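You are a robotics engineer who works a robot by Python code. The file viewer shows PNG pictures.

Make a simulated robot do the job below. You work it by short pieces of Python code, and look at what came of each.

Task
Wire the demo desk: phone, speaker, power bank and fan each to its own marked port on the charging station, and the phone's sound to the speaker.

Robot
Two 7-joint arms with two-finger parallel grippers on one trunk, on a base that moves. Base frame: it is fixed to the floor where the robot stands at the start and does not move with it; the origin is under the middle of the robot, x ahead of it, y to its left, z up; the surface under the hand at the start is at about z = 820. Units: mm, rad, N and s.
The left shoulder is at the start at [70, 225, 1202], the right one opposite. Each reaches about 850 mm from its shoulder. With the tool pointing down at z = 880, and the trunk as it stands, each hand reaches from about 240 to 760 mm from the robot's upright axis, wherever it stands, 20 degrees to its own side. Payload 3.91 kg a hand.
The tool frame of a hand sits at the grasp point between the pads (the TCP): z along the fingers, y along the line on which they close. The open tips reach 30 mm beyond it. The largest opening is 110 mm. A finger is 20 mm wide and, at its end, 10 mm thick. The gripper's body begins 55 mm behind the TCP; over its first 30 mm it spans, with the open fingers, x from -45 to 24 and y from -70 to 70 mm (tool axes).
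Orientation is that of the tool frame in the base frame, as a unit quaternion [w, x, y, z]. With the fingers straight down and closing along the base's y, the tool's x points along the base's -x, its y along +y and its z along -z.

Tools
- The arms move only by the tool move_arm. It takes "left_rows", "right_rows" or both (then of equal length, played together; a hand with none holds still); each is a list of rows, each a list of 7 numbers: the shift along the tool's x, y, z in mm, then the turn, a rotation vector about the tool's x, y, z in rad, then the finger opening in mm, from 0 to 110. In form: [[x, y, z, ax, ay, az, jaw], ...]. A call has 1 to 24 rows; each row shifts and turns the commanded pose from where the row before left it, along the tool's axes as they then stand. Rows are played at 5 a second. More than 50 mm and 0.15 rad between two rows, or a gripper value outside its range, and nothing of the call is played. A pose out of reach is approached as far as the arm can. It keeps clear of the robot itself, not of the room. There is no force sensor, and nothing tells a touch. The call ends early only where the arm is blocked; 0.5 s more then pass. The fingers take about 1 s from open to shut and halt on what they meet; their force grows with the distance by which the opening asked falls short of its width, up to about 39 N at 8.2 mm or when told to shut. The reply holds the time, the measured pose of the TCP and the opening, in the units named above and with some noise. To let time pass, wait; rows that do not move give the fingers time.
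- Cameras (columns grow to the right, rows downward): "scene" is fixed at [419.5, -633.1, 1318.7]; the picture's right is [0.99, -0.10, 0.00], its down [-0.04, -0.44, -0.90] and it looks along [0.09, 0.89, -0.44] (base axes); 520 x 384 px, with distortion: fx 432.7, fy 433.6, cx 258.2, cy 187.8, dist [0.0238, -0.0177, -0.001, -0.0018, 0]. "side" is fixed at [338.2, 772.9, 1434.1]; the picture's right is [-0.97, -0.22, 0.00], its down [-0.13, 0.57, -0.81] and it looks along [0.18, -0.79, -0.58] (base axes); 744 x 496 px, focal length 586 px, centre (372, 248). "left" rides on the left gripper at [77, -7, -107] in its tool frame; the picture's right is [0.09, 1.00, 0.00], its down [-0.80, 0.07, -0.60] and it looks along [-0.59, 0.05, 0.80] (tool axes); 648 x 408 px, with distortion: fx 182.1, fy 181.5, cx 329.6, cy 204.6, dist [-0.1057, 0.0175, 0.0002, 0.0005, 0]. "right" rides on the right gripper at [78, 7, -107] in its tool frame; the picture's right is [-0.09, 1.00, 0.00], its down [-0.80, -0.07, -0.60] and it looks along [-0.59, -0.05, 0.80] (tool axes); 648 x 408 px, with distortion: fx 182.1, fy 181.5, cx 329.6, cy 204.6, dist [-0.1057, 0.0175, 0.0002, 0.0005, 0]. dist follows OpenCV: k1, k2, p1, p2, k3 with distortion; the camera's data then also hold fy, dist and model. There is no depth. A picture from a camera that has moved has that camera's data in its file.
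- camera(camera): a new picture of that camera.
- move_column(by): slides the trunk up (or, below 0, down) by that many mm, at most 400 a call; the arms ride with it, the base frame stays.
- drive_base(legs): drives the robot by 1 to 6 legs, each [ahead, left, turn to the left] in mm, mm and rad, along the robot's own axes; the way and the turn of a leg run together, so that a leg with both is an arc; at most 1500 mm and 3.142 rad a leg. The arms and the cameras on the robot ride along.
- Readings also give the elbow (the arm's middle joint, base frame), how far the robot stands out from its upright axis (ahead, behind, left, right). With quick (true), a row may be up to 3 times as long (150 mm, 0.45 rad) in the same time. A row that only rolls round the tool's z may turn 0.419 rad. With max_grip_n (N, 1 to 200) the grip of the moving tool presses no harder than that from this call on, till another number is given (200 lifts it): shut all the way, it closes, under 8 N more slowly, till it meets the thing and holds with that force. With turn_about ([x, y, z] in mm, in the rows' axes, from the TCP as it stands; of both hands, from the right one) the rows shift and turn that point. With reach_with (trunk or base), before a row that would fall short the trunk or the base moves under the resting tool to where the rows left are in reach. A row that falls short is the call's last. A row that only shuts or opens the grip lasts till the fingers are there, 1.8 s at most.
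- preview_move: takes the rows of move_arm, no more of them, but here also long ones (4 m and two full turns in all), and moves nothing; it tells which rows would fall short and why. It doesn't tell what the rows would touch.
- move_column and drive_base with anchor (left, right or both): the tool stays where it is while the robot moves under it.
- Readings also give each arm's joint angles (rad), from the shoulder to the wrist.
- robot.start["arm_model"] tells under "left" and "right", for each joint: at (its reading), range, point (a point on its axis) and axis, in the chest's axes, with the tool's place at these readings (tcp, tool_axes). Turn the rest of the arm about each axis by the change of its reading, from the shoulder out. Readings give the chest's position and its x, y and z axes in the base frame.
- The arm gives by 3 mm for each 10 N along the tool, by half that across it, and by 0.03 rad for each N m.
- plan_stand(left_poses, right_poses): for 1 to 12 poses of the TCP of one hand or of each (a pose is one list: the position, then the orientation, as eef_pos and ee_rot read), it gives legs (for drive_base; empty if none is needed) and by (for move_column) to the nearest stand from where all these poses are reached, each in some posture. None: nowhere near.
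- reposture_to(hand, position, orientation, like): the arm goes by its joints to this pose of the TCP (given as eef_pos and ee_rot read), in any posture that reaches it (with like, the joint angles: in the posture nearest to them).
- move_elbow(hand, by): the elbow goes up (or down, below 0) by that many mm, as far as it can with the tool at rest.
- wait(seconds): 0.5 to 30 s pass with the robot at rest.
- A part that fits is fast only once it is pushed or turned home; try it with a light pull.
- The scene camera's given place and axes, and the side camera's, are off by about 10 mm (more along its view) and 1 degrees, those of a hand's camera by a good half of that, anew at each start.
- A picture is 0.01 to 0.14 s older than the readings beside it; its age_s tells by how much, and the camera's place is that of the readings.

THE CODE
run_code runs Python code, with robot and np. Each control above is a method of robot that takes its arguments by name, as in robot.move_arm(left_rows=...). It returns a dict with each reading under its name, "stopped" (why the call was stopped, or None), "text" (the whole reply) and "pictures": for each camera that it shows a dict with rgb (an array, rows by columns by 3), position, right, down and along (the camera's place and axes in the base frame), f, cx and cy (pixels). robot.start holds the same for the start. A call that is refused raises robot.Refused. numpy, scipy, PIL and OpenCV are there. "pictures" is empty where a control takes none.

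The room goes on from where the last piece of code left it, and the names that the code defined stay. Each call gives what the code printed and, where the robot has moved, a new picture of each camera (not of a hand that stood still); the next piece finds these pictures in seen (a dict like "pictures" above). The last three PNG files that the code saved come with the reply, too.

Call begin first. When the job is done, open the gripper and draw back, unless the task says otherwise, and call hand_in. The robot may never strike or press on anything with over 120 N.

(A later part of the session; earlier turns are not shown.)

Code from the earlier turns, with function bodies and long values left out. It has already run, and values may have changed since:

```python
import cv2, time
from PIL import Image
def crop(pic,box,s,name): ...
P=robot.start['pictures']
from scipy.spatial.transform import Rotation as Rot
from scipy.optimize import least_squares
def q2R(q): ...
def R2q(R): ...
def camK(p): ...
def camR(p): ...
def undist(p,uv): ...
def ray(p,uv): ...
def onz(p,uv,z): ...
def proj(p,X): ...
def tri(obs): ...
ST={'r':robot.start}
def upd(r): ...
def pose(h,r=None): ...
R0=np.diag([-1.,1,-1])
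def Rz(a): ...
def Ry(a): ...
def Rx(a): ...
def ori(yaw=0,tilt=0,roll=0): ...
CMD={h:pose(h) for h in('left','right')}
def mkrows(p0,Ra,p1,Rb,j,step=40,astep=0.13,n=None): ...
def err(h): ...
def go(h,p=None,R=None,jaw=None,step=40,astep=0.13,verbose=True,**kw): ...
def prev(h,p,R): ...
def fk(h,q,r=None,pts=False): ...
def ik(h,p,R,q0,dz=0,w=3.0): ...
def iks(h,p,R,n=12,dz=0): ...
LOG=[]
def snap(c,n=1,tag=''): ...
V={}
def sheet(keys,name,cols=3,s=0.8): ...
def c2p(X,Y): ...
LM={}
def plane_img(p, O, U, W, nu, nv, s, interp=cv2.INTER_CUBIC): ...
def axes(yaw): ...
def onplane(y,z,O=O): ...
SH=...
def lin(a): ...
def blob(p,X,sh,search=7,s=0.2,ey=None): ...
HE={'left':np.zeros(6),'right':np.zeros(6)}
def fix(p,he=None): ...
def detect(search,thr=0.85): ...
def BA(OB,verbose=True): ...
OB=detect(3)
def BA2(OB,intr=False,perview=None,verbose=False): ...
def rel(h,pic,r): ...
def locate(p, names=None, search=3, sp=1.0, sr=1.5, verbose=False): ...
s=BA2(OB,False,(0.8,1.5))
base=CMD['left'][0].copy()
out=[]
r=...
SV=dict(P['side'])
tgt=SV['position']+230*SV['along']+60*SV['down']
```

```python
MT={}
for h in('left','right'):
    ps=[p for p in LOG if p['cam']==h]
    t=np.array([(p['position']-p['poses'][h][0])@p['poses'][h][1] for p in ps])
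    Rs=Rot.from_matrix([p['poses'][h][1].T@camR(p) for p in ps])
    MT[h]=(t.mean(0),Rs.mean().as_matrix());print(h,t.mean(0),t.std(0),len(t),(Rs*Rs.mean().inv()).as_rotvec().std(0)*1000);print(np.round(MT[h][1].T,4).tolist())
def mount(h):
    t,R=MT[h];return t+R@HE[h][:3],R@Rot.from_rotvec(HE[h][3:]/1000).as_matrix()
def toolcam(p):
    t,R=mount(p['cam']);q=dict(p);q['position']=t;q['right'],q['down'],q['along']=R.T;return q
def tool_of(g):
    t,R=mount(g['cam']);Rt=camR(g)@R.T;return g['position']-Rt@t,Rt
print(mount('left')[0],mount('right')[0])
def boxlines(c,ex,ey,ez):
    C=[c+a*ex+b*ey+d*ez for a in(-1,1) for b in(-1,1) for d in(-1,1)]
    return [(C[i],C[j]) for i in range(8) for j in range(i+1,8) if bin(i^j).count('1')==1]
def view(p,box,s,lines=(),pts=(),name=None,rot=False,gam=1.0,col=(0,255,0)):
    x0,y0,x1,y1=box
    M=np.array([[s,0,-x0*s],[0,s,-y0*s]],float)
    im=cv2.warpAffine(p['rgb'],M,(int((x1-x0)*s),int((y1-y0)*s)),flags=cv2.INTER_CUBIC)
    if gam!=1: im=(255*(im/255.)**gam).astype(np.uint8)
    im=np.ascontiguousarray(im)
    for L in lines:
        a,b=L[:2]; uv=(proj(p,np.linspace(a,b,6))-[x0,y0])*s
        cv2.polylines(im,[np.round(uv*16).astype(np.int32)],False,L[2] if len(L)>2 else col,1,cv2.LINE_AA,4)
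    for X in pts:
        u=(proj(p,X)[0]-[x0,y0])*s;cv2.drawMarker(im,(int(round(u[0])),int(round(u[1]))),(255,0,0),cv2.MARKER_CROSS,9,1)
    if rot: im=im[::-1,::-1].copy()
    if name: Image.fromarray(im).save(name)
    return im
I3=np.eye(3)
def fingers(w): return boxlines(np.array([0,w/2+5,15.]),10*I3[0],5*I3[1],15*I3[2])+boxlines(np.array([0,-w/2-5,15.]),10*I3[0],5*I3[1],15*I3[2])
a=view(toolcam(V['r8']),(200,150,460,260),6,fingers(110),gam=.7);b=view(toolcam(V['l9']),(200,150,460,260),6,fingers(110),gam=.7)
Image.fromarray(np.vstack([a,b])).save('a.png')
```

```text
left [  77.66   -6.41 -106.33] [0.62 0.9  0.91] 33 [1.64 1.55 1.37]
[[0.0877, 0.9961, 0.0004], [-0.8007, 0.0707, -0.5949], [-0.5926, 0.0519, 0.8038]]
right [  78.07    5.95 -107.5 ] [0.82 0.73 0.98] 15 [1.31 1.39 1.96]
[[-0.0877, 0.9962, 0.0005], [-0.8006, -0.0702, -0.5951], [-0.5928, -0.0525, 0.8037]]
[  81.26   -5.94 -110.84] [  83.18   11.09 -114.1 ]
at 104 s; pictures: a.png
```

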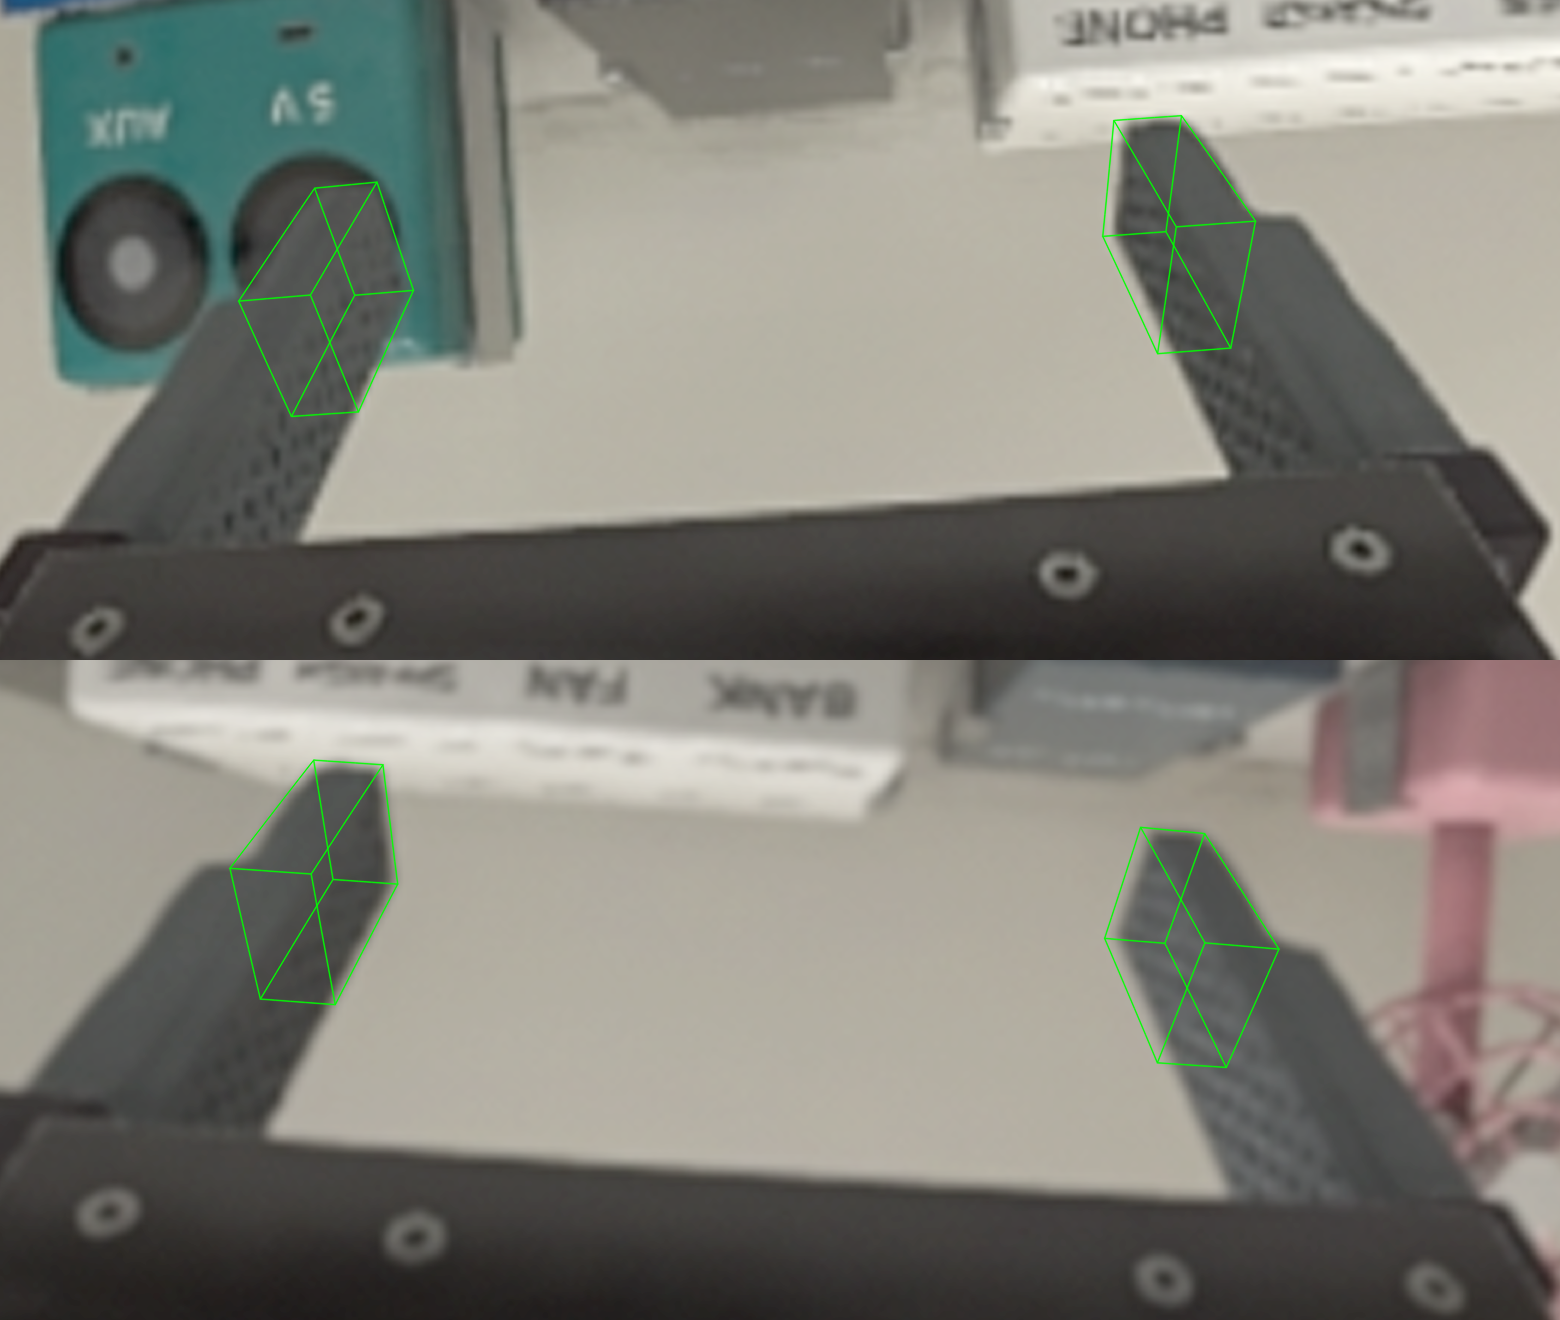

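```python
d=LM['stB']-LM['stP'];print(np.degrees(np.arctan2(-d[0],d[1])));d=LM['fan']-LM['spA'];print(np.degrees(np.arctan2(-d[0],d[1])))
YAW=3.0;EX,EY,EZ=axes(YAW)
O=LM['stS'].copy()
def loc(X): return (np.array(X)-O)@np.array([EX,EY,EZ]).T+[0,0,O[2]]
def wld(a,b,z): return O+a*EX+b*EY+[0,0,z-O[2]]
for n in LM: print(n,LM[n],loc(LM[n]))
G={}
for k,p in V.items(): G[k]=locate(p)[0]
def grid_front(g,a,b0,b1,z0,z1,s,step=10,gam=1):
    nu=int((b1-b0)/s);nv=int((z1-z0)/s)
    im=plane_img(g,wld(a,(b0+b1)/2,(z0+z1)/2),-EY,-EZ,nu,nv,s)
    im=np.ascontiguousarray((255*(im/255.)**gam).astype(np.uint8))
    for b in np.arange(np.ceil(b0/step)*step,b1,step):
        u=int(round(((b0+b1)/2-b)/s+(nu-1)/2));cv2.line(im,(u,0),(u,8),(255,255,0),1)
        if b%(2*step)==0: cv2.putText(im,'%d'%b,(u-12,20),0,0.4,(255,255,0),1)
    for z in np.arange(np.ceil(z0/step)*step,z1,step):
        v=int(round(((z0+z1)/2-z)/s+(nv-1)/2));cv2.line(im,(0,v),(8,v),(255,255,0),1);cv2.putText(im,'%d'%z,(10,v+4),0,0.4,(255,255,0),1)
    return im
Image.fromarray(np.vstack([grid_front(G['r8'],0,-320,300,805,1040,0.4),grid_front(G['l9'],0,-320,300,805,1040,0.4)])).save('a.png')
```

```text
2.9378553803890166
2.9902703407318763
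stB [693.88 205.04 868.73] [  0.1   84.09 868.73]
stF [695.97 163.06 868.77] [ -0.01  42.05 868.77]
stS [698.18 121.06 868.79] [  0.     0.   868.79]
stP [700.35  79.06 868.82] [ -0.03 -42.05 868.82]
sp5 [ 709.83 -102.77  868.97] [  -0.08 -224.13  868.97]
spA [ 712.25 -146.68  868.92] [   0.04 -268.11  868.92]
cL [ 709.81 -101.72  917.06] [  -0.04 -223.08  917.06]
cR [ 712.2  -147.52  917.05] [  -0.05 -268.94  917.05]
phC [716.29  -4.51 859.05] [  11.51 -126.35  859.05]
phJ [711.75 -38.32 862.57] [   5.21 -159.87  862.57]
fan [684.52 384.04 867.62] [  0.13 263.33 867.62]
at 104 s; pictures: a.png
```

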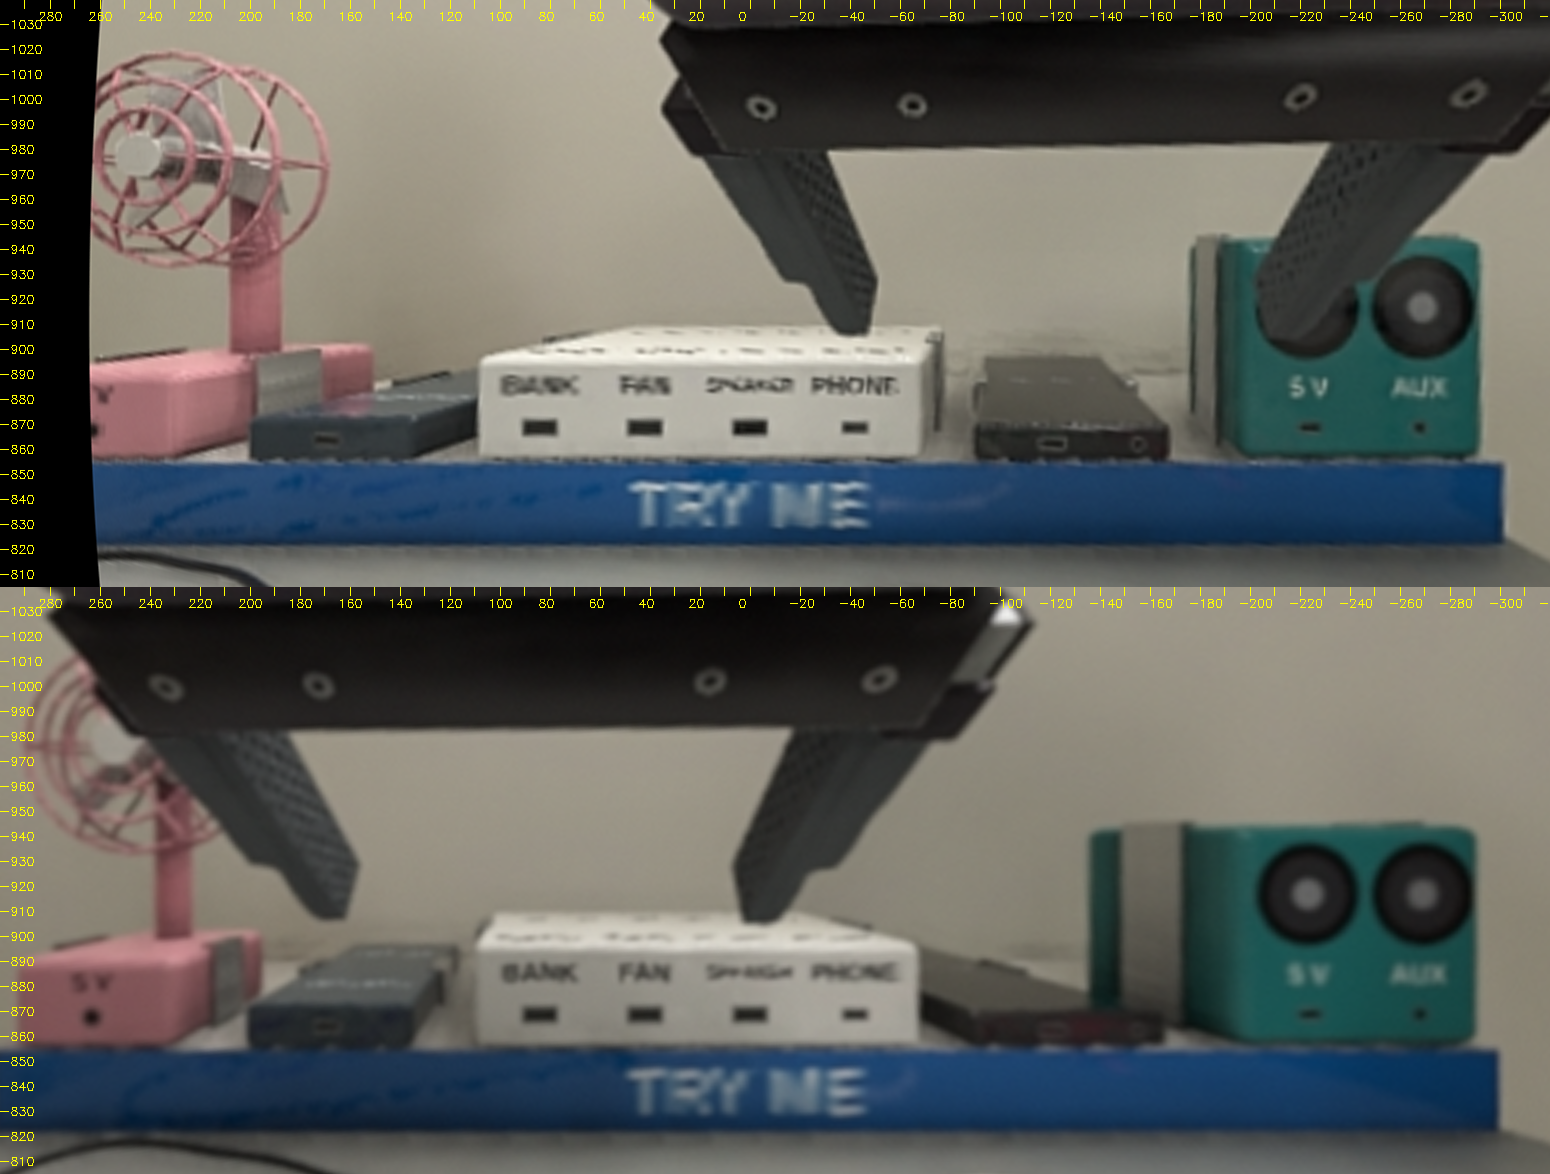

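```python
def campose_to_tcp(h,c,R): return np.array(c)-R@mount(h)[0]
def hand_pts(p,R,w):
    pts=[(x,y,z) for x in(-10,10) for y in(-w/2-10,w/2+10) for z in(30,)]+[(x,y,0) for x in(-10,10) for y in(-w/2-16,w/2+16)]+[(x,y,-55) for x in(-24,24) for y in(-70,70)]+[(x,y,-105) for x in(-26,26) for y in(-72,72)]+[(-47,y,z) for y in(-30,30) for z in(-75,-115)]+[(x,y,z) for x in(70,112) for y in(-20,30) for z in(-100,-135)]
    return np.array(pts,float)@R.T+p
def clear(p,R,w):
    L=loc(hand_pts(np.array(p,float),R,w)); return 'max a %.0f min z %.0f'%(L[:,0].max(),L[:,2].min())
go('left',[480,420,1040],ori(0,20))
go('right',jaw=20)
for nm,b in [('sp',-240),('ph',-135),('st',-10),('bk',130)]:
    R=ori(3+45,30); c=wld(-150,b,935); p=campose_to_tcp('right',c,R); print(nm,p,clear(p,R,20),prev('right',p,R))
```

```text
left at [ 481.5  420.9 1040.5] err [1.5 0.9 0.5] [-0.09  0.08 -0.13] w 110.0 q [ 2.08  1.44 -1.84  1.85 -1.46 -0.    1.99]
right at [ 539.1 -219.9  999.1] err [-0.9  0.1 -0.9] [ 0.13  0.32 -0.09] w 20.3 q [ 1.67  0.99 -1.55  1.91 -1.32 -0.21  2.29]
sp [655.56 -37.96 877.78] max a -6 min z 847 every row is in reach
ph [650.06  66.9  877.78] max a -6 min z 847 every row is in reach
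st [643.52 191.73 877.78] max a -6 min z 847 right hand would fall short: row 8 (row 8: the arm would meet the robot's body; short by 7.0 mm and 0.017 rad; the last pose is in reach with the trunk moved by -50.0 mm; with reach_with the robot looks for a place from which the rows are in reach)
bk [636.19 331.54 877.78] max a -6 min z 847 right hand would fall short: row 7, 8 (row 7: the arm would meet the robot's body; short by 57.0 mm and 0.052 rad; no clear posture reaches the last pose from here; it does with the base 141.0 mm ahead and 141.0 to the left; with reach_with the robot looks for a place from which the rows are in reach)
at 108 s; pictures: scene, right, left, side
```

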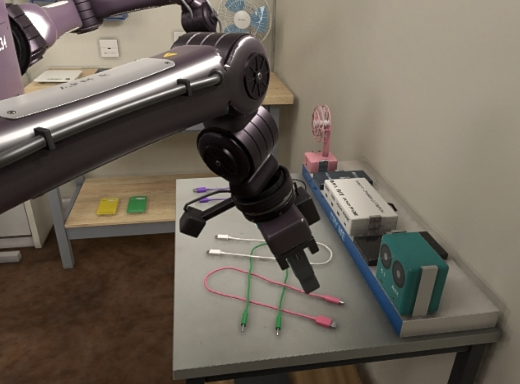

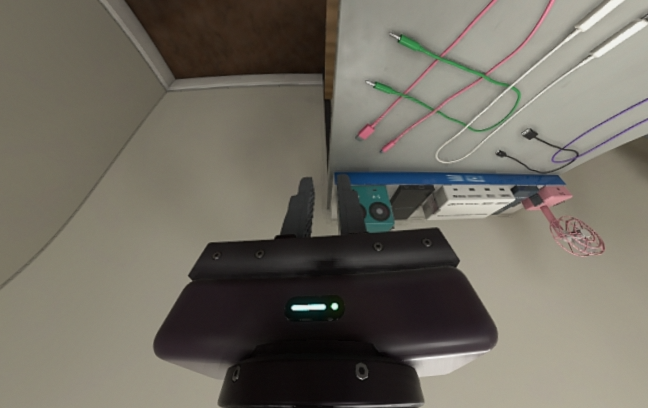

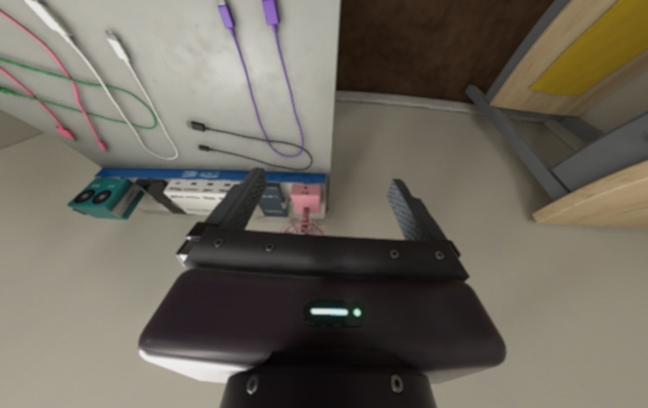

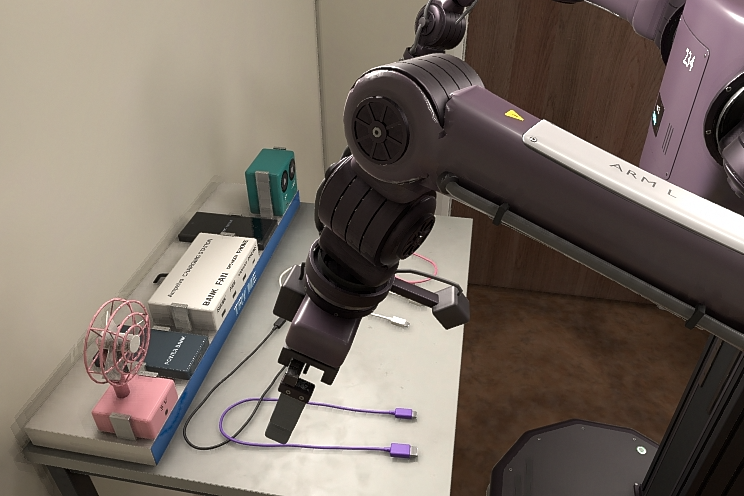

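```python
R=ori(3+48,30)
go('right',campose_to_tcp('right',wld(-190,-240,990),R),R)
for nm,b,z in [('sp1',-250,932),('sp2',-215,925),('ph1',-150,925),('ph2',-120,925),('st1',-60,925)]:
    p=campose_to_tcp('right',wld(-158,b,z),R); print(clear(p,R,20))
    go('right',p,R); upd(robot.wait(seconds=0.5)); V[nm]=snap('right',3,nm); G[nm]=locate(V[nm],verbose=True)[0]
Image.fromarray(np.vstack([grid_front(G['sp1'],0,-285,-105,852,880,0.12,gam=.7),grid_front(G['sp2'],0,-285,-105,852,880,0.12,gam=.7),grid_front(G['ph1'],0,-175,5,852,880,0.12,gam=.6),grid_front(G['ph2'],0,-175,5,852,880,0.12,gam=.6),grid_front(G['st1'],0,-75,105,852,880,0.12,gam=.6)])).save('a.png')
```

```text
right at [609.7 -36.8 930.9] err [-1.15 -1.58 -1.88] [0.01 0.05 0.18] w 20.3 q [ 1.53  0.53 -1.66  1.45 -0.94 -0.04  1.59]
max a -16 min z 844
right at [644.9 -44.9 872.7] err [ 1.57 -1.37 -2.08] [-0.05  0.18  0.14] w 20.3 q [ 1.44  0.44 -1.7   1.22 -0.84  0.01  1.45]
['sp5', 'cR'] [-1.68  0.35  0.91  0.75 -0.48 -0.77] [-0.06 -0.03  0.04  0.03]
max a -16 min z 837
right at [641.1 -10.6 866.4] err [-0.4  -2.02 -1.38] [-0.15  0.13  0.12] w 20.3 q [ 1.42  0.35 -1.68  1.18 -0.84 -0.03  1.48]
['sp5', 'cL'] [-2.88  1.21 -0.    0.07 -0.61 -0.62] [-0.04  0.03  0.02 -0.02]
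max a -16 min z 837
right at [638.4  54.3 868.4] err [ 0.3  -2.03  0.62] [-0.15  0.13  0.12] w 20.3 q [ 1.41  0.18 -1.66  1.06 -0.86 -0.07  1.52]
max a -16 min z 837
right at [635.3  84.6 867. ] err [-1.23 -1.69 -0.78] [-0.15  0.13  0.12] w 20.3 q [ 1.4   0.09 -1.66  0.99 -0.87 -0.08  1.53]
['stP'] [-0.8   0.03 -0.24 -0.02 -0.33  0.03] [-0.01  0.  ]
max a -16 min z 837
right at [633.7 143.9 867.2] err [ 0.31 -2.31 -0.58] [-0.15  0.13  0.12] w 20.3 q [ 1.42 -0.11 -1.69  0.8  -0.86 -0.04  1.57]
['stS', 'stP'] [-1.55  0.74  1.12 -0.14 -0.37 -0.14] [-0.06 -0.02  0.04  0.02]
at 117 s; pictures: scene, right, side, a.png
```

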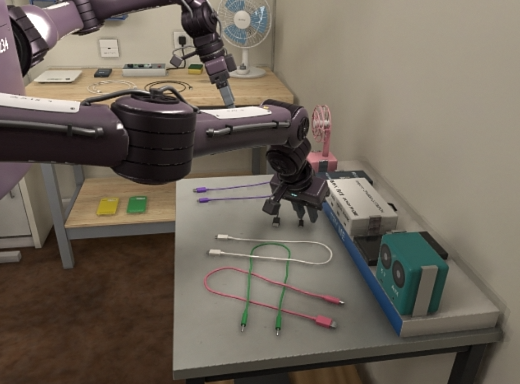

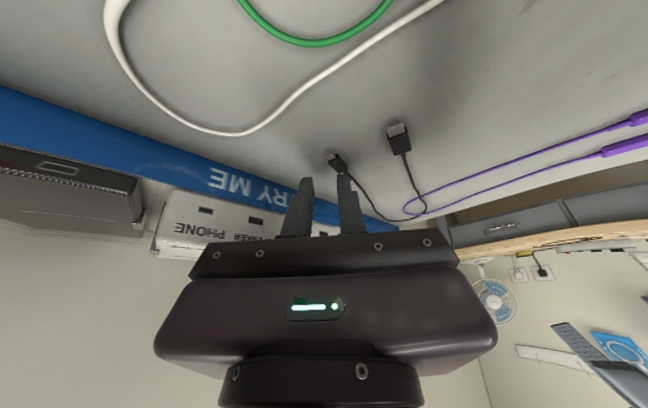

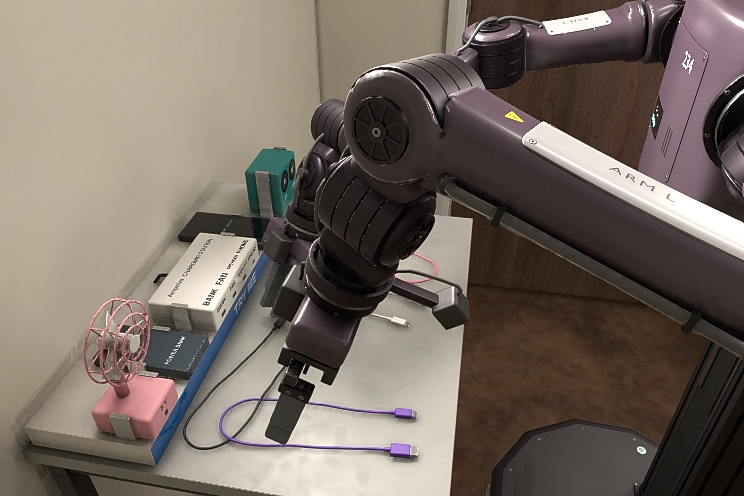

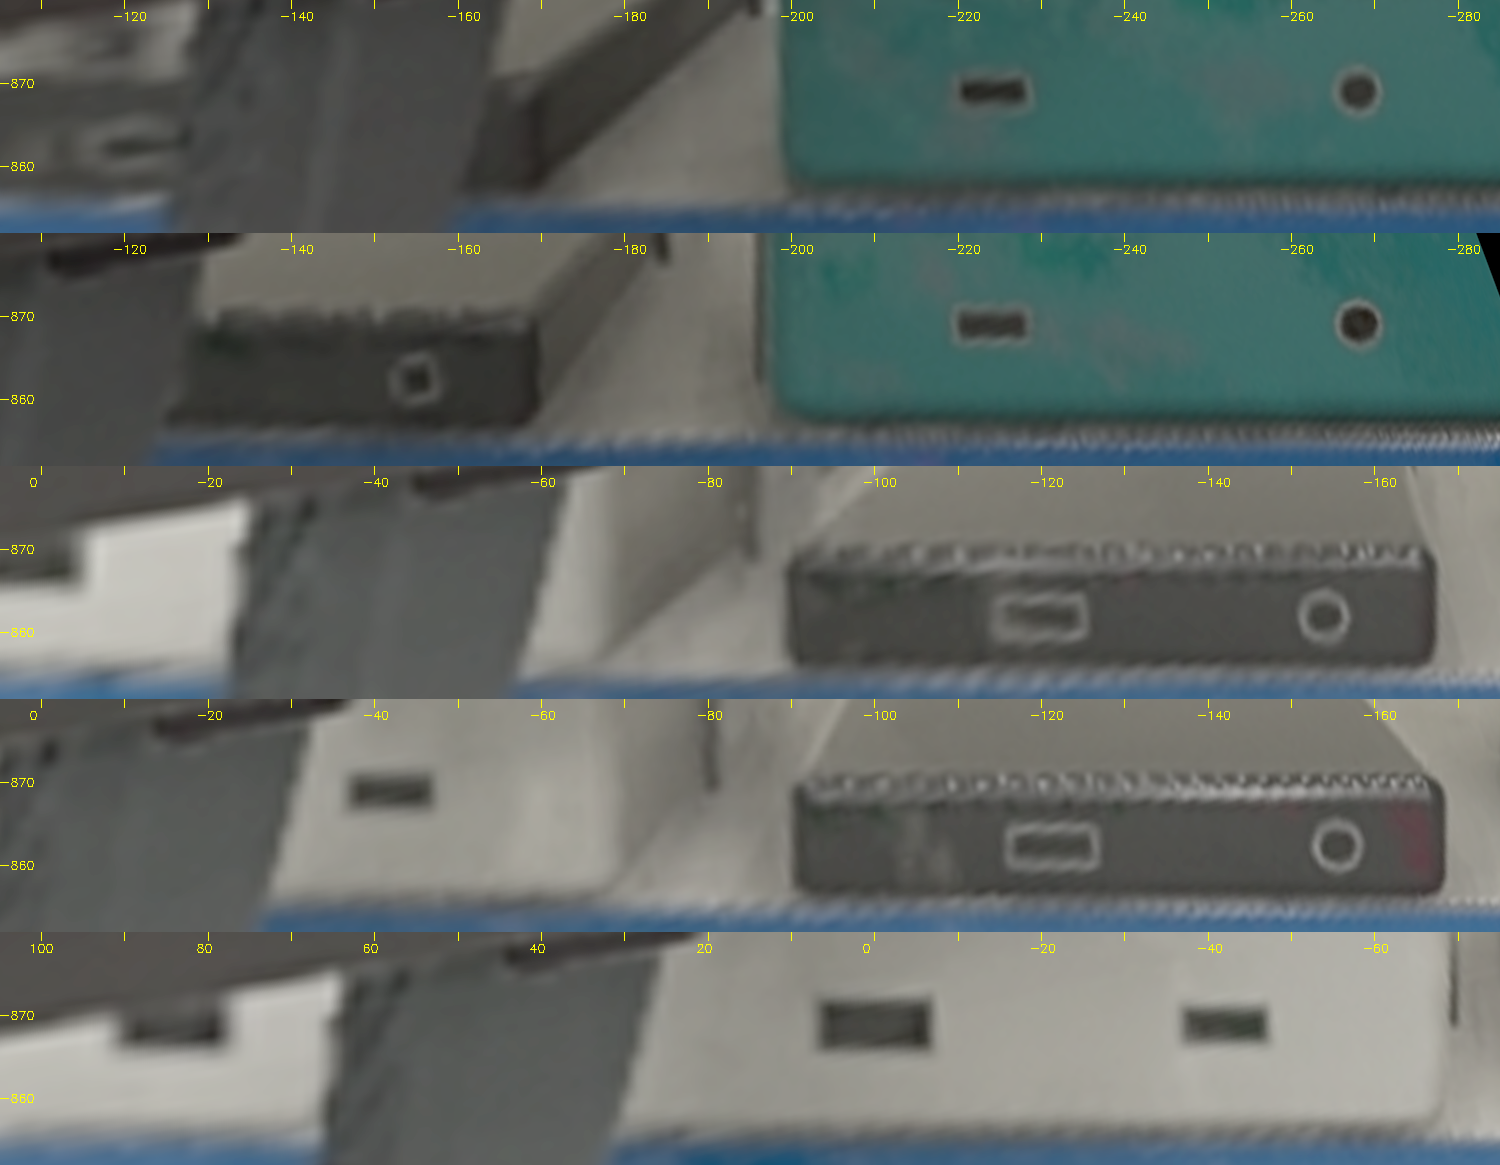

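```python
SH={'stB':(13.6,6,1),'stF':(13.6,6,1),'stS':(13.6,6,1),'stP':(9.8,4,1),'sp5':(8,3,1),'spA':(4.4,4.4,1),'fan':(6.5,6.5,1),'cL':(11,11,-1),'cR':(11,11,-1),'phC':(10.6,4.8,0),'phJ':(5.2,5.2,0),'bank':(10.6,4.8,0)}
LM['phC']=wld(0,-121.3,862.4);LM['phJ']=wld(0,-155.4,862.4);LM['bank']=wld(0,169.5,864.4)
def blob(p,X,sh,search=7,s=0.15):
    w,h,sg=sh; n=int((w+2*search+7)/s)|1; m=int((h+2*search+6)/s)|1
    if np.dot(X-p['position'],p['along'])<20: return None
    c=(X-p['position'])@camR(p)
    if np.hypot(c[0],c[1])/c[2]>2.2: return None
    uv=proj(p,[X,X-EY,X-EZ]);J=np.array([uv[1]-uv[0],uv[2]-uv[0]]).T;uv=uv[0]
    if not(6<uv[0]<642 and 6<uv[1]<402): return None
    im=plane_img(p,X,-EY,-EZ,n,m,s); g=(im.astype(np.float32)/255); g=g[...,1] if sh[0] in(8,4.4) else g.mean(2)
    tw,th=int((w+6)/s)|1,int((h+4.5)/s)|1
    yy,xx=np.mgrid[:th,:tw]; xx=(xx-tw//2)*s;yy=(yy-th//2)*s
    D=np.maximum(np.abs(xx)-w/2,np.abs(yy)-h/2) if w!=h else np.hypot(xx,yy)-w/2
    T=(-sg*(D<0).astype(np.float32)) if sg else ((np.abs(D)<0.45)-0.25*(D<-0.45)).astype(np.float32)
    sig=0.95 if p['cam']=='left' else 0.6
    C=np.linalg.inv(J)@np.linalg.inv(J).T*sig**2+np.eye(2)*0.04
    k=int(min(4,3*np.sqrt(C.diagonal().max()))/s);ky,kx=np.mgrid[-k:k+1,-k:k+1]*s;Ci=np.linalg.inv(C)
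    K=np.exp(-.5*(Ci[0,0]*kx*kx+2*Ci[0,1]*kx*ky+Ci[1,1]*ky*ky));T=cv2.filter2D(T,-1,(K/K.sum()).astype(np.float32),borderType=cv2.BORDER_REPLICATE)
    c=cv2.matchTemplate(np.ascontiguousarray(g),T,cv2.TM_CCOEFF_NORMED); _,mx,_,(i,j)=cv2.minMaxLoc(c)
    if not(0<i<c.shape[1]-1 and 0<j<c.shape[0]-1): return None
    di=.5*(c[j,i-1]-c[j,i+1])/(c[j,i-1]-2*c[j,i]+c[j,i+1]);dj=.5*(c[j-1,i]-c[j+1,i])/(c[j-1,i]-2*c[j,i]+c[j+1,i])
    a=(i+di+tw//2-(n-1)/2)*s;b=(j+dj+th//2-(m-1)/2)*s
    Y=X-a*EY-b*EZ
    return proj(p,Y)[0],mx+(0.15 if sg==0 else 0),Y
# fuse the two independent pose readings of a picture
def fuse(p):
    if p['cam'] not in MT or p.get('fused'): return p
    t,Rm=MT[p['cam']];pp,R=p['poses'][p['cam']];q=dict(p)
    q['position']=(p['position']+pp+R@t)/2;Rc=Rot.from_matrix([camR(p),R@Rm]).mean().as_matrix();q['right'],q['down'],q['along']=Rc.T;q['fused']=True;return q
for k in V: V[k]=fuse(V[k])
OB=detect(3.5,0.86)
for n in SH: print(n,[(o[0],round(o[3],2)) for o in OB if o[1]==n])
s=BA2(OB,False,(0.55,1.2),True)
r=s.fun[:2*len(OB)].reshape(-1,2)
keys=sorted({o[0] for o in OB});oo=[o for k in keys for o in OB if o[0]==k]
print([(o[0],o[1],np.round(x,2)) for o,x in zip(oo,r) if np.abs(x).max()>0.2])
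```

```text
stB [('r1', 0.99), ('r2', 0.99), ('r3', 1.0), ('r4', 0.99), ('r5', 0.99), ('r6', 1.0), ('r7', 1.0), ('r8', 1.0), ('r9', 0.99), ('r10', 1.0), ('r15', 0.99), ('l1', 0.99), ('l2', 1.0), ('l4', 1.0), ('l5', 0.99), ('l6', 0.88), ('l7', 1.0), ('l8', 0.99), ('l9', 1.0), ('l10', 0.99), ('l11', 1.0)]
stF [('r1', 0.99), ('r2', 0.99), ('r4', 0.99), ('r5', 0.99), ('r6', 1.0), ('r7', 0.99), ('r8', 0.99), ('r9', 1.0), ('r10', 1.0), ('r15', 0.99), ('l1', 1.0), ('l2', 1.0), ('l3', 0.99), ('l4', 1.0), ('l6', 0.99), ('l8', 0.99), ('l9', 1.0), ('l10', 1.0), ('l11', 0.99)]
stS [('r1', 1.0), ('r2', 1.0), ('r3', 0.99), ('r4', 0.99), ('r5', 1.0), ('r6', 1.0), ('r8', 0.99), ('r9', 0.99), ('r15', 1.0), ('l1', 0.99), ('l2', 1.0), ('l3', 1.0), ('l5', 0.99), ('l6', 1.0), ('l7', 1.0), ('l8', 0.99), ('l9', 0.99), ('l11', 0.99), ('l15', 0.99), ('st1', 0.98)]
stP [('r1', 0.99), ('r2', 0.99), ('r3', 0.99), ('r5', 0.99), ('r7', 0.99), ('r8', 0.99), ('r9', 0.99), ('r12', 0.99), ('r15', 0.99), ('l1', 1.0), ('l2', 1.0), ('l3', 1.0), ('l4', 0.99), ('l5', 1.0), ('l6', 0.99), ('l7', 0.99), ('l9', 1.0), ('l11', 1.0), ('l15', 1.0), ('ph2', 0.98), ('st1', 0.98)]
sp5 [('r1', 0.99), ('r3', 0.98), ('r4', 0.99), ('r5', 0.98), ('r6', 0.97), ('r7', 0.95), ('r8', 0.98), ('r9', 0.99), ('r10', 0.98), ('r11', 0.96), ('l3', 0.93), ('l4', 0.99), ('l5', 0.99), ('l8', 0.99), ('l9', 0.99), ('l10', 0.99), ('l11', 0.98), ('l14', 0.97), ('sp1', 0.98), ('sp2', 0.98)]
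spA [('r1', 0.98), ('r2', 0.98), ('r3', 0.99), ('r4', 0.99), ('r5', 0.97), ('r6', 0.94), ('r8', 0.99), ('r10', 0.98), ('r11', 0.87), ('r12', 0.99), ('l4', 0.99), ('l5', 0.99), ('l8', 0.98), ('l9', 0.99), ('l11', 0.95), ('l14', 0.98), ('sp1', 0.96), ('sp2', 0.95)]
fan [('r3', 0.99), ('r4', 0.99), ('r7', 0.97), ('r9', 0.99), ('r11', 0.97), ('r14', 0.99), ('l1', 1.0), ('l2', 1.0), ('l4', 1.0), ('l5', 0.99), ('l6', 0.99), ('l7', 0.99), ('l8', 0.99), ('l9', 1.0), ('l10', 1.0), ('l11', 1.0), ('l13', 0.99)]
cL [('r1', 0.95), ('r2', 0.98), ('r3', 0.98), ('r4', 0.98), ('r5', 0.98), ('r10', 0.99), ('l4', 0.98), ('l5', 0.98), ('l8', 0.98), ('l9', 0.98), ('l10', 0.98), ('l11', 0.99), ('l14', 0.99), ('sp2', 0.94)]
cR [('r1', 0.97), ('r3', 0.98), ('r4', 0.98), ('r8', 0.98), ('l4', 0.98), ('l5', 0.98), ('l8', 0.95), ('l9', 0.99), ('l11', 0.98), ('l14', 0.99), ('sp1', 0.95)]
phC [('r2', 0.88), ('r8', 0.97), ('r12', 0.93), ('ph1', 0.92), ('ph2', 0.99), ('st1', 0.98)]
phJ [('r2', 0.98), ('r3', 0.94), ('r4', 1.02), ('r5', 1.05), ('r8', 1.0), ('r9', 0.94), ('r12', 0.99), ('r15', 0.95), ('l4', 0.93), ('l7', 0.99), ('l9', 0.87), ('l10', 0.9), ('sp2', 1.06), ('ph1', 1.1), ('ph2', 1.11)]
bank [('r2', 0.92), ('r3', 0.9), ('r4', 0.94), ('r8', 0.97), ('r10', 0.89), ('l3', 0.94), ('l6', 1.06), ('l9', 1.01), ('l12', 0.93), ('l13', 1.07)]
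intr False pv (0.55, 1.2) rms 0.0630252614356418 cost 1.4183135256939072
[ 0.27  0.22 -6.22 -9.62  6.94 -1.09  3.99 -0.44 -9.04  1.11  6.09  6.84]
[ 0.  0.  0. -0. -0. -0.  0.  0.  0. -0. -0.  0.]
bank [689.42 289.59 864.17]
cL [ 709.05 -102.53  917.01]
cR [ 711.36 -148.32  916.95]
fan [684.71 383.79 868.1 ]
phC [703.87  -0.59 862.56]
phJ [705.79 -34.5  862.56]
sp5 [ 708.99 -103.46  868.96]
spA [ 711.27 -147.33  868.9 ]
stB [693.74 204.43 869.  ]
stF [695.77 162.42 868.99]
stP [700.03  78.36 868.95]
stS [697.89 120.4  868.97]
l1 [ 0.95 -0.1  -0.72  0.27 -0.27  0.35]
l10 [-0.43  0.35 -0.57  0.03  0.69  1.37]
l11 [-0.16 -0.54  0.45  0.12  0.77  0.47]
l12 [-0.51 -0.14  0.04  0.18 -0.58  0.04]
l13 [-0.11  0.04  0.68 -0.53 -0.31 -0.3 ]
l14 [ 0.13  0.17  0.22 -0.23  0.76 -0.24]
l15 [ 0.1  -0.36  0.08  0.36  0.1   0.31]
l2 [-0.08  0.16  0.51 -0.2   0.46 -0.63]
l3 [ 0.1  -0.39 -0.3   0.49 -0.91 -0.14]
l4 [-0.07  0.37 -0.57  0.08 -0.38 -0.4 ]
l5 [ 0.2  -0.22 -0.1   0.08 -0.55  0.52]
l6 [ 0.18 -0.15  0.55  0.12 -0.23  0.2 ]
l7 [ 0.51  0.17 -0.3  -0.11  0.73 -0.24]
l8 [-0.32  0.74 -0.18 -1.17 -0.24 -0.4 ]
l9 [-0.3  -0.03  0.13  0.19  0.17 -0.81]
ph1 [ 0.06  0.14 -0.16 -0.04 -0.03 -0.12]
ph2 [-0.38 -0.03  0.12  0.18 -0.05 -0.24]
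r1 [ 0.29 -0.55  0.43  0.47  0.21  0.49]
r10 [ 0.32 -0.05  0.25  0.18 -0.53 -0.34]
r11 [ 0.21 -0.35 -0.2   0.27  0.92  0.15]
r12 [-0.12  0.55  0.09 -0.48  0.07  0.1 ]
r14 [ 0.25 -0.01 -0.3  -0.02  1.   -0.05]
r15 [-0.12 -0.42  0.07  0.44  0.04 -0.04]
r2 [-0.05 -0.07 -0.56  0.09 -0.34  0.78]
r3 [ 0.52  0.18 -0.12 -0.09  0.17  0.2 ]
r4 [ 0.41 -0.19 -0.22  0.25  0.01  0.1 ]
r5 [ 0.41 -0.01 -0.16 -0.05  0.33  0.07]
r6 [-0.19  0.1  -0.47 -0.38 -0.03 -0.55]
r7 [ 0.5   0.11  0.06 -0.07 -0.14  1.67]
r8 [-0.17 -0.01  0.72 -0.39 -0.53 -1.06]
r9 [-0.   -0.34 -0.17  0.52  0.01 -0.63]
sp1 [-0.46 -0.38  0.06  0.27 -0.28  0.15]
sp2 [-0.97  0.77  0.27 -0.91 -0.39  0.18]
st1 [-0.68  0.77  0.27 -0.27 -0.18 -0.51]
[('l10', 'phJ', array([-0.11, -0.42])), ('l8', 'sp5', array([ 0.43, -0.1 ])), ('r2', 'phC', array([ 0.29, -0.06])), ('r8', 'phJ', array([0.25, 0.22]))]
at 117 s; pictures: none, as the robot has not moved
```

```python
HE['left'],HE['right']=s.x[:6].copy(),s.x[6:12].copy()
nn=sorted({o[1] for o in OB})
for n,X in zip(nn,s.x[24:24+3*len(nn)].reshape(-1,3)): LM[n]=X
A_=np.array([LM[n] for n in nn]);k_=np.polyfit(A_[:,1],A_[:,0],1);YAW=np.degrees(np.arctan(-k_[0]));print(YAW);EX,EY,EZ=axes(YAW);O=LM['stS'].copy()
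for n in nn: print(n,loc(LM[n]))
def locate(p,names=None,search=3,sp=0.6,sr=1.2,verbose=False):
    p=fuse(p);f=fix(p);ob=[]
    for n in (names or SH):
        b=blob(f,LM[n],SH[n],search)
        if b and b[1]>0.92: ob.append((n,b[0],0.08 if SH[n][2] else 0.15))
    if not ob: f['nl']=[];return f,np.zeros(6),[]
    w=np.array([o[2] for o in ob])[:,None]
    def res(x):
        g=fix(p,HE[p['cam']]+x)
        return np.r_[((proj(g,[LM[o[0]] for o in ob])-[o[1] for o in ob])/w).ravel(),x[:3]/sp,x[3:]/sr]
    s=least_squares(res,np.zeros(6),loss='soft_l1',f_scale=2)
    if verbose: print([o[0] for o in ob],s.x,'maxres',np.abs(s.fun[:-6]).max().round(1))
    g=fix(p,HE[p['cam']]+s.x);g['nl']=[o[0] for o in ob]
    return g,s.x,[o[0] for o in ob]
for k,p in V.items(): G[k]=locate(p)[0]
GM={}
def top(g,c,w,h,s,z,step=10,gam=1,yaw=0,lab=True):
    ex,ey,_=axes(yaw);nu=int(w/s);nv=int(h/s)
    im=plane_img(g,np.array([c[0],c[1],z]),-ey,-ex,nu,nv,s)
    im=np.ascontiguousarray((255*(im/255.)**gam).astype(np.uint8))
    if lab:
        c0=c if yaw==0 else (0,0)
        for b in np.arange(np.ceil((c0[1]-w/2)/step)*step,c0[1]+w/2,step):
            u=int(round((c0[1]-b)/s+(nu-1)/2));cv2.line(im,(u,0),(u,8),(255,255,0),1);cv2.putText(im,'%d'%b,(u-12,20),0,0.4,(255,255,0),1)
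        for a in np.arange(np.ceil((c0[0]-h/2)/step)*step,c0[0]+h/2,step):
            v=int(round((c0[0]-a)/s+(nv-1)/2));cv2.line(im,(0,v),(8,v),(255,255,0),1);cv2.putText(im,'%d'%a,(10,v+4),0,0.4,(255,255,0),1)
    return im
# desk height from marks on the desk
def hp(im): g=im.astype(np.float32).mean(2);return cv2.GaussianBlur(g,(0,0),1.5)-cv2.GaussianBlur(g,(0,0),8)
Image.fromarray(np.hstack([top(G[k],(590,130),60,80,0.25,823) for k in['r3','r4','st1','r8','l5','l4']])).save('a.png')
pr=dict(P['right']);pr['cam']='right'
Image.fromarray(top(fix(pr),(540,100),680,400,0.45,825,step=50)).save('b.png')
```

```text
2.862965364762198
bank [ -0.01 169.4  864.17]
cL [   0.02 -223.21  917.01]
cR [   0.03 -269.06  916.95]
fan [ -0.   263.72 868.1 ]
phC [  -0.07 -121.14  862.56]
phJ [   0.15 -155.1   862.56]
sp5 [  -0.1  -224.13  868.96]
spA [  -0.   -268.06  868.9 ]
stB [  0.05  84.13 869.  ]
stF [ -0.02  42.08 868.99]
stP [  0.04 -42.09 868.95]
stS [  0.     0.   868.97]
at 117 s; pictures: a.png, b.png
```

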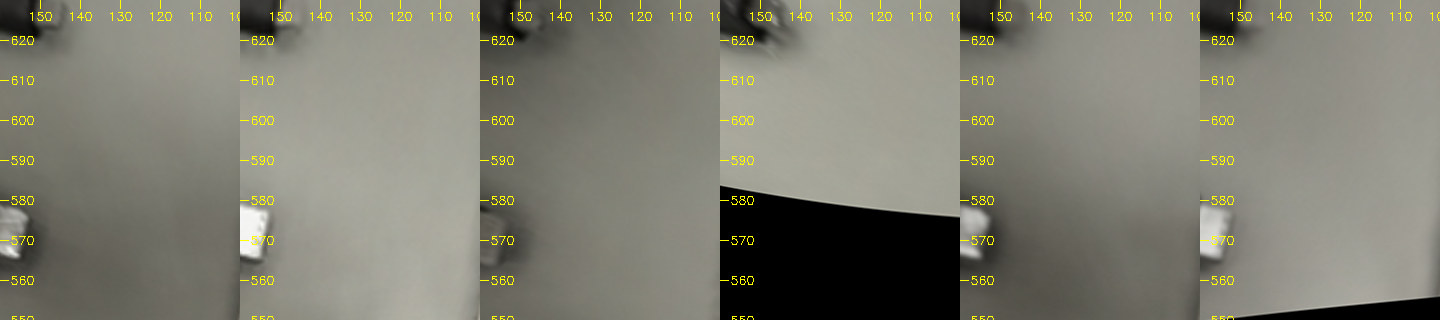

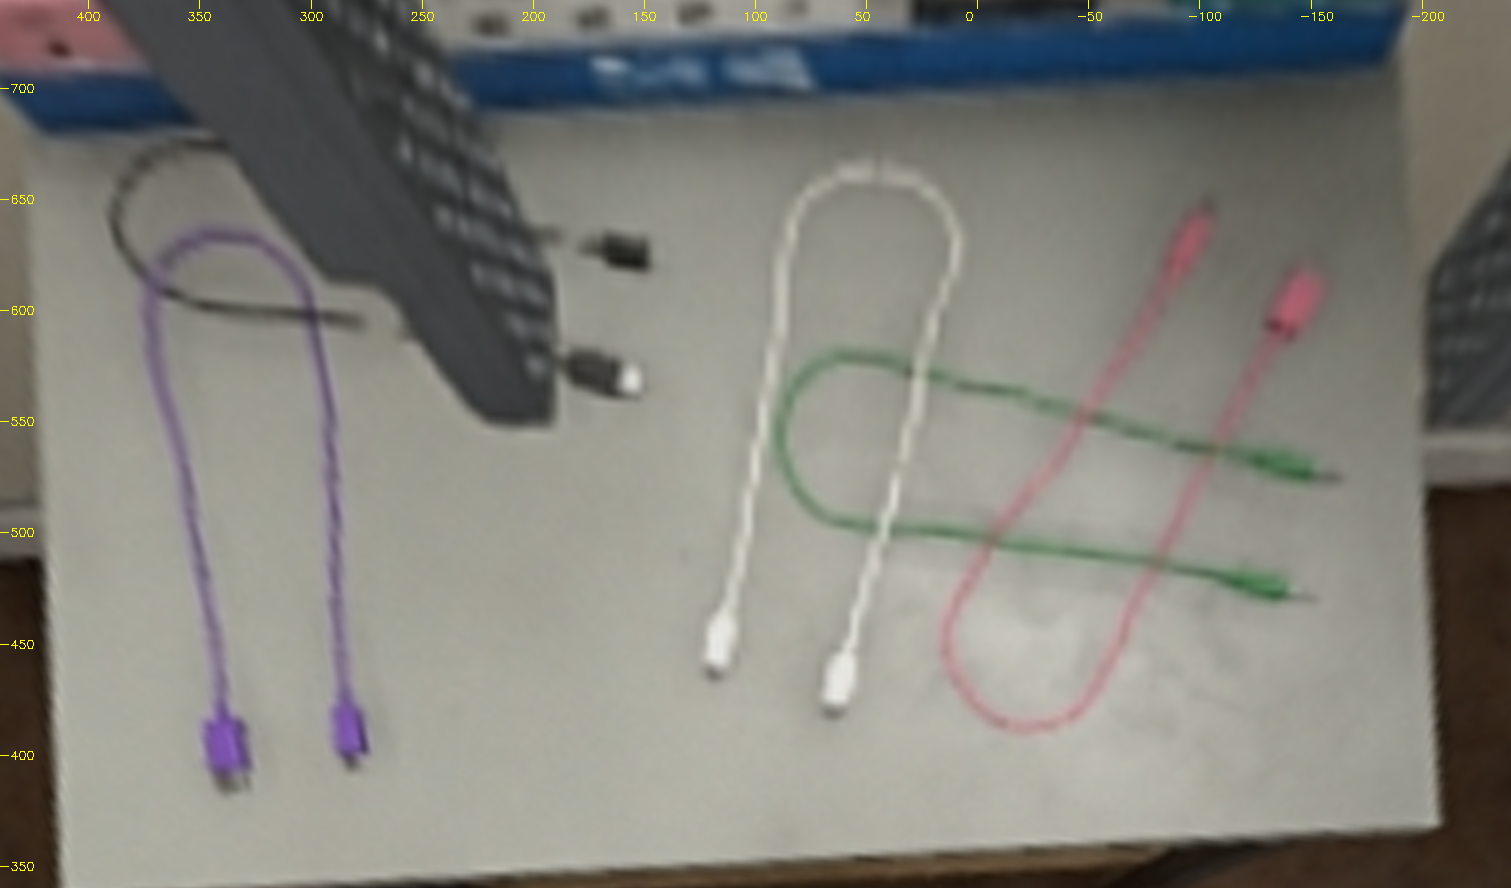

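```python
X=onz(G['r3'],c2p(400,686),823)[0];print(X)
ks=['r3','r4','st1','r10','r6','r2','l5','l4','l8','l6','r7','r15']
ims=[top(G[k],X,24,24,0.1,823,step=5) for k in ks]
ims2=[np.clip((im.astype(float)-np.median(im))*5+128,0,255).astype(np.uint8) for im in ims]
Image.fromarray(np.vstack([np.hstack(ims2[:6]),np.hstack(ims2[6:])])).save('a.png')
def sweep(X,ks,zs,w=12):
    out=[]
    for z in zs:
        H=[]
        for k in ks:
            g=top(G[k],X,w+8,w+8,0.2,z,lab=False).astype(np.float32).mean(2);h=(cv2.GaussianBlur(g,(0,0),2)-cv2.GaussianBlur(g,(0,0),10))[20:-20,20:-20];h-=h.mean();H.append(h/np.linalg.norm(h))
        out.append(np.linalg.norm(np.mean(H,0)))
    return np.array(out)
zs=np.arange(819,827,.5);print(np.c_[zs,sweep(X,['r3','r4','st1','r10','r6','l5','l4','l8','l6'],zs)].T)
# riser foot: blue edge seen from several heights
for k in ['r8','r2','r7','r15','l9','l8','l3','r14','st1','sp1']:
    g=G[k];o=[]
    for b in(-180,-100,120,200):
        im=plane_img(g,wld(0,b,822),-EY,-EZ,100,200,0.1).astype(float);pr_=(im[...,2]-im[...,0]).mean(1)
        if im.min(2).min()==0 or pr_[:30].mean()<20: o.append(None);continue
        th=(pr_[:30].mean()+pr_[-30:].mean())/2;j=np.argmax(pr_<th);z=822-(j-100)*.1;c=loc(g['position']);o.append((round(z,1),round((c[2]-z)/-c[0],2)))
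    print(k,o)
```

```text
[604.43 195.81 823.  ]
[[819.   819.5  820.   820.5  821.   821.5  822.   822.5  823.   823.5  824.   824.5  825.   825.5  826.   826.5 ]
 [  0.81   0.84   0.86   0.86   0.83   0.79   0.74   0.67   0.61   0.56   0.52   0.49   0.46   0.44   0.43   0.41]]
r8 [(np.float64(822.4), np.float64(0.51)), (np.float64(822.4), np.float64(0.51)), (np.float64(822.6), np.float64(0.51)), (np.float64(822.8), np.float64(0.51))]
r2 [(np.float64(822.6), np.float64(0.68)), (np.float64(822.8), np.float64(0.68)), (np.float64(822.6), np.float64(0.68)), (np.float64(823.0), np.float64(0.68))]
r7 [(np.float64(823.7), np.float64(1.34)), (np.float64(823.8), np.float64(1.34)), (np.float64(823.5), np.float64(1.34)), (np.float64(823.8), np.float64(1.34))]
r15 [(np.float64(823.0), np.float64(0.92)), None, (np.float64(823.1), np.float64(0.92)), (np.float64(823.4), np.float64(0.92))]
l9 [(np.float64(822.8), np.float64(0.52)), (np.float64(822.4), np.float64(0.52)), (np.float64(822.5), np.float64(0.52)), (np.float64(823.2), np.float64(0.52))]
l8 [(np.float64(823.7), np.float64(1.41)), (np.float64(823.9), np.float64(1.41)), (np.float64(824.1), np.float64(1.41)), None]
l3 [(np.float64(822.9), np.float64(0.65)), (np.float64(822.7), np.float64(0.65)), (np.float64(822.8), np.float64(0.65)), (np.float64(823.2), np.float64(0.65))]
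r14 [(np.float64(822.2), np.float64(0.38)), (np.float64(822.4), np.float64(0.38)), (np.float64(822.4), np.float64(0.38)), (np.float64(822.2), np.float64(0.38))]
st1 [None, (np.float64(822.4), np.float64(0.65)), None, (np.float64(822.3), np.float64(0.65))]
sp1 [(np.float64(822.5), np.float64(0.69)), (np.float64(822.6), np.float64(0.69)), (np.float64(821.7), np.float64(0.7)), None]
at 117 s; pictures: a.png
```

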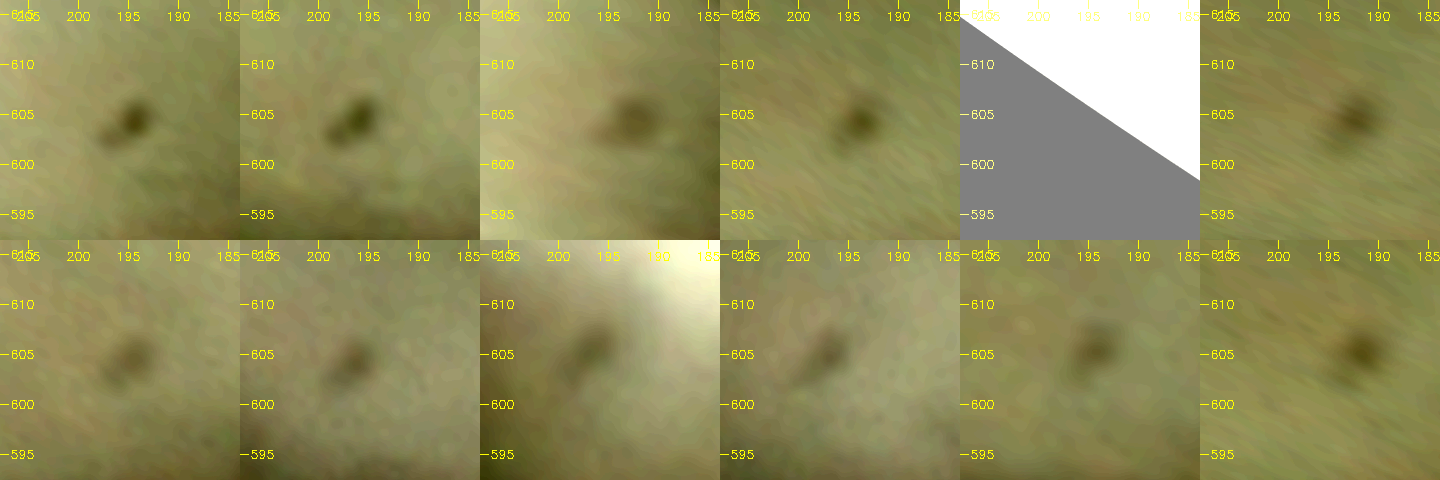

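```python
ZD=820.2
_snap=snap
def snap(c,n=1,tag=''):
    p=_snap(c,n,tag); p['rd']={k:v for k,v in ST['r'].items() if k not in('pictures','text')}; return p
def look(c,nm,n=2,verbose=False):
    V[nm]=fuse(snap(c,n,nm)); G[nm]=locate(V[nm],verbose=verbose)[0]; return G[nm]
go('right',CMD['right'][0]+[-40,0,70],jaw=60)
for nm,c,R in [('blk',[580,150,985],ori(15,10)),('wh',[430,90,985],ori(20,10)),('gr',[490,-135,985],ori(10,10)),('pk',[590,-120,985],ori(10,15))]:
    p=campose_to_tcp('right',c,R); print(nm,p,clear(p,R,60),prev('right',p,R))
    if prev('right',p,R)=='every row is in reach':
        go('right',p,R); upd(robot.wait(seconds=0.5)); look('right',nm,3,True)
```

```text
right at [592.9 145.9 937.1] err [-0.49 -0.31 -0.68] [-0.2   0.23  0.13] w 60.3 q [ 1.52  0.02 -1.6   1.12 -1.   -0.14  1.74]
blk [681.27 166.33 886.73] max a 25 min z 855 right hand would fall short: row 4, 5, 6, 7, 8 (row 4: the arm would meet the robot's body; short by 7.0 mm and 0.052 rad; no clear posture reaches the last pose from here; it does with the base 71.0 mm ahead and 71.0 to the left; with reach_with the robot looks for a place from which the rows are in reach)
wh [529.46 115.09 886.73] max a -128 min z 855 every row is in reach
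right at [527.9 115.6 886.1] err [-1.56  0.51 -0.63] [-0.14  0.2  -0.36] w 60.3 q [ 1.48 -0.15 -1.63  1.   -1.36 -0.18  2.37]
['sp5', 'spA', 'cL', 'cR'] [ 0.15  0.26  0.47  0.11  0.94 -0.23] maxres 0.7
gr [ 592.31 -127.56  886.73] max a -81 min z 855 every row is in reach
right at [ 591.4 -127.4  885. ] err [-0.91  0.16 -1.73] [-0.06 -0.03 -0.1 ] w 60.3 q [ 1.54  0.46 -1.71  1.31 -1.28 -0.1   2.24]
['stB', 'stF', 'stS', 'stP', 'fan'] [-0.37 -0.01  0.3   0.07 -0.11  0.52] maxres 0.7
pk [ 700.36 -111.14  896.  ] max a 20 min z 864 every row is in reach
right at [ 691.  -115.2  894. ] err [-9.36 -4.06 -2.  ] [-0.06  1.52 -0.85] w 60.0 q [ 1.53  0.12 -1.76  0.62 -1.2   0.05  1.95]
['stB', 'stF', 'stS', 'stP', 'sp5'] [-1.22 -0.38  0.54  0.19 -0.33  2.05] maxres 0.7
at 124 s; pictures: scene, right, side
```

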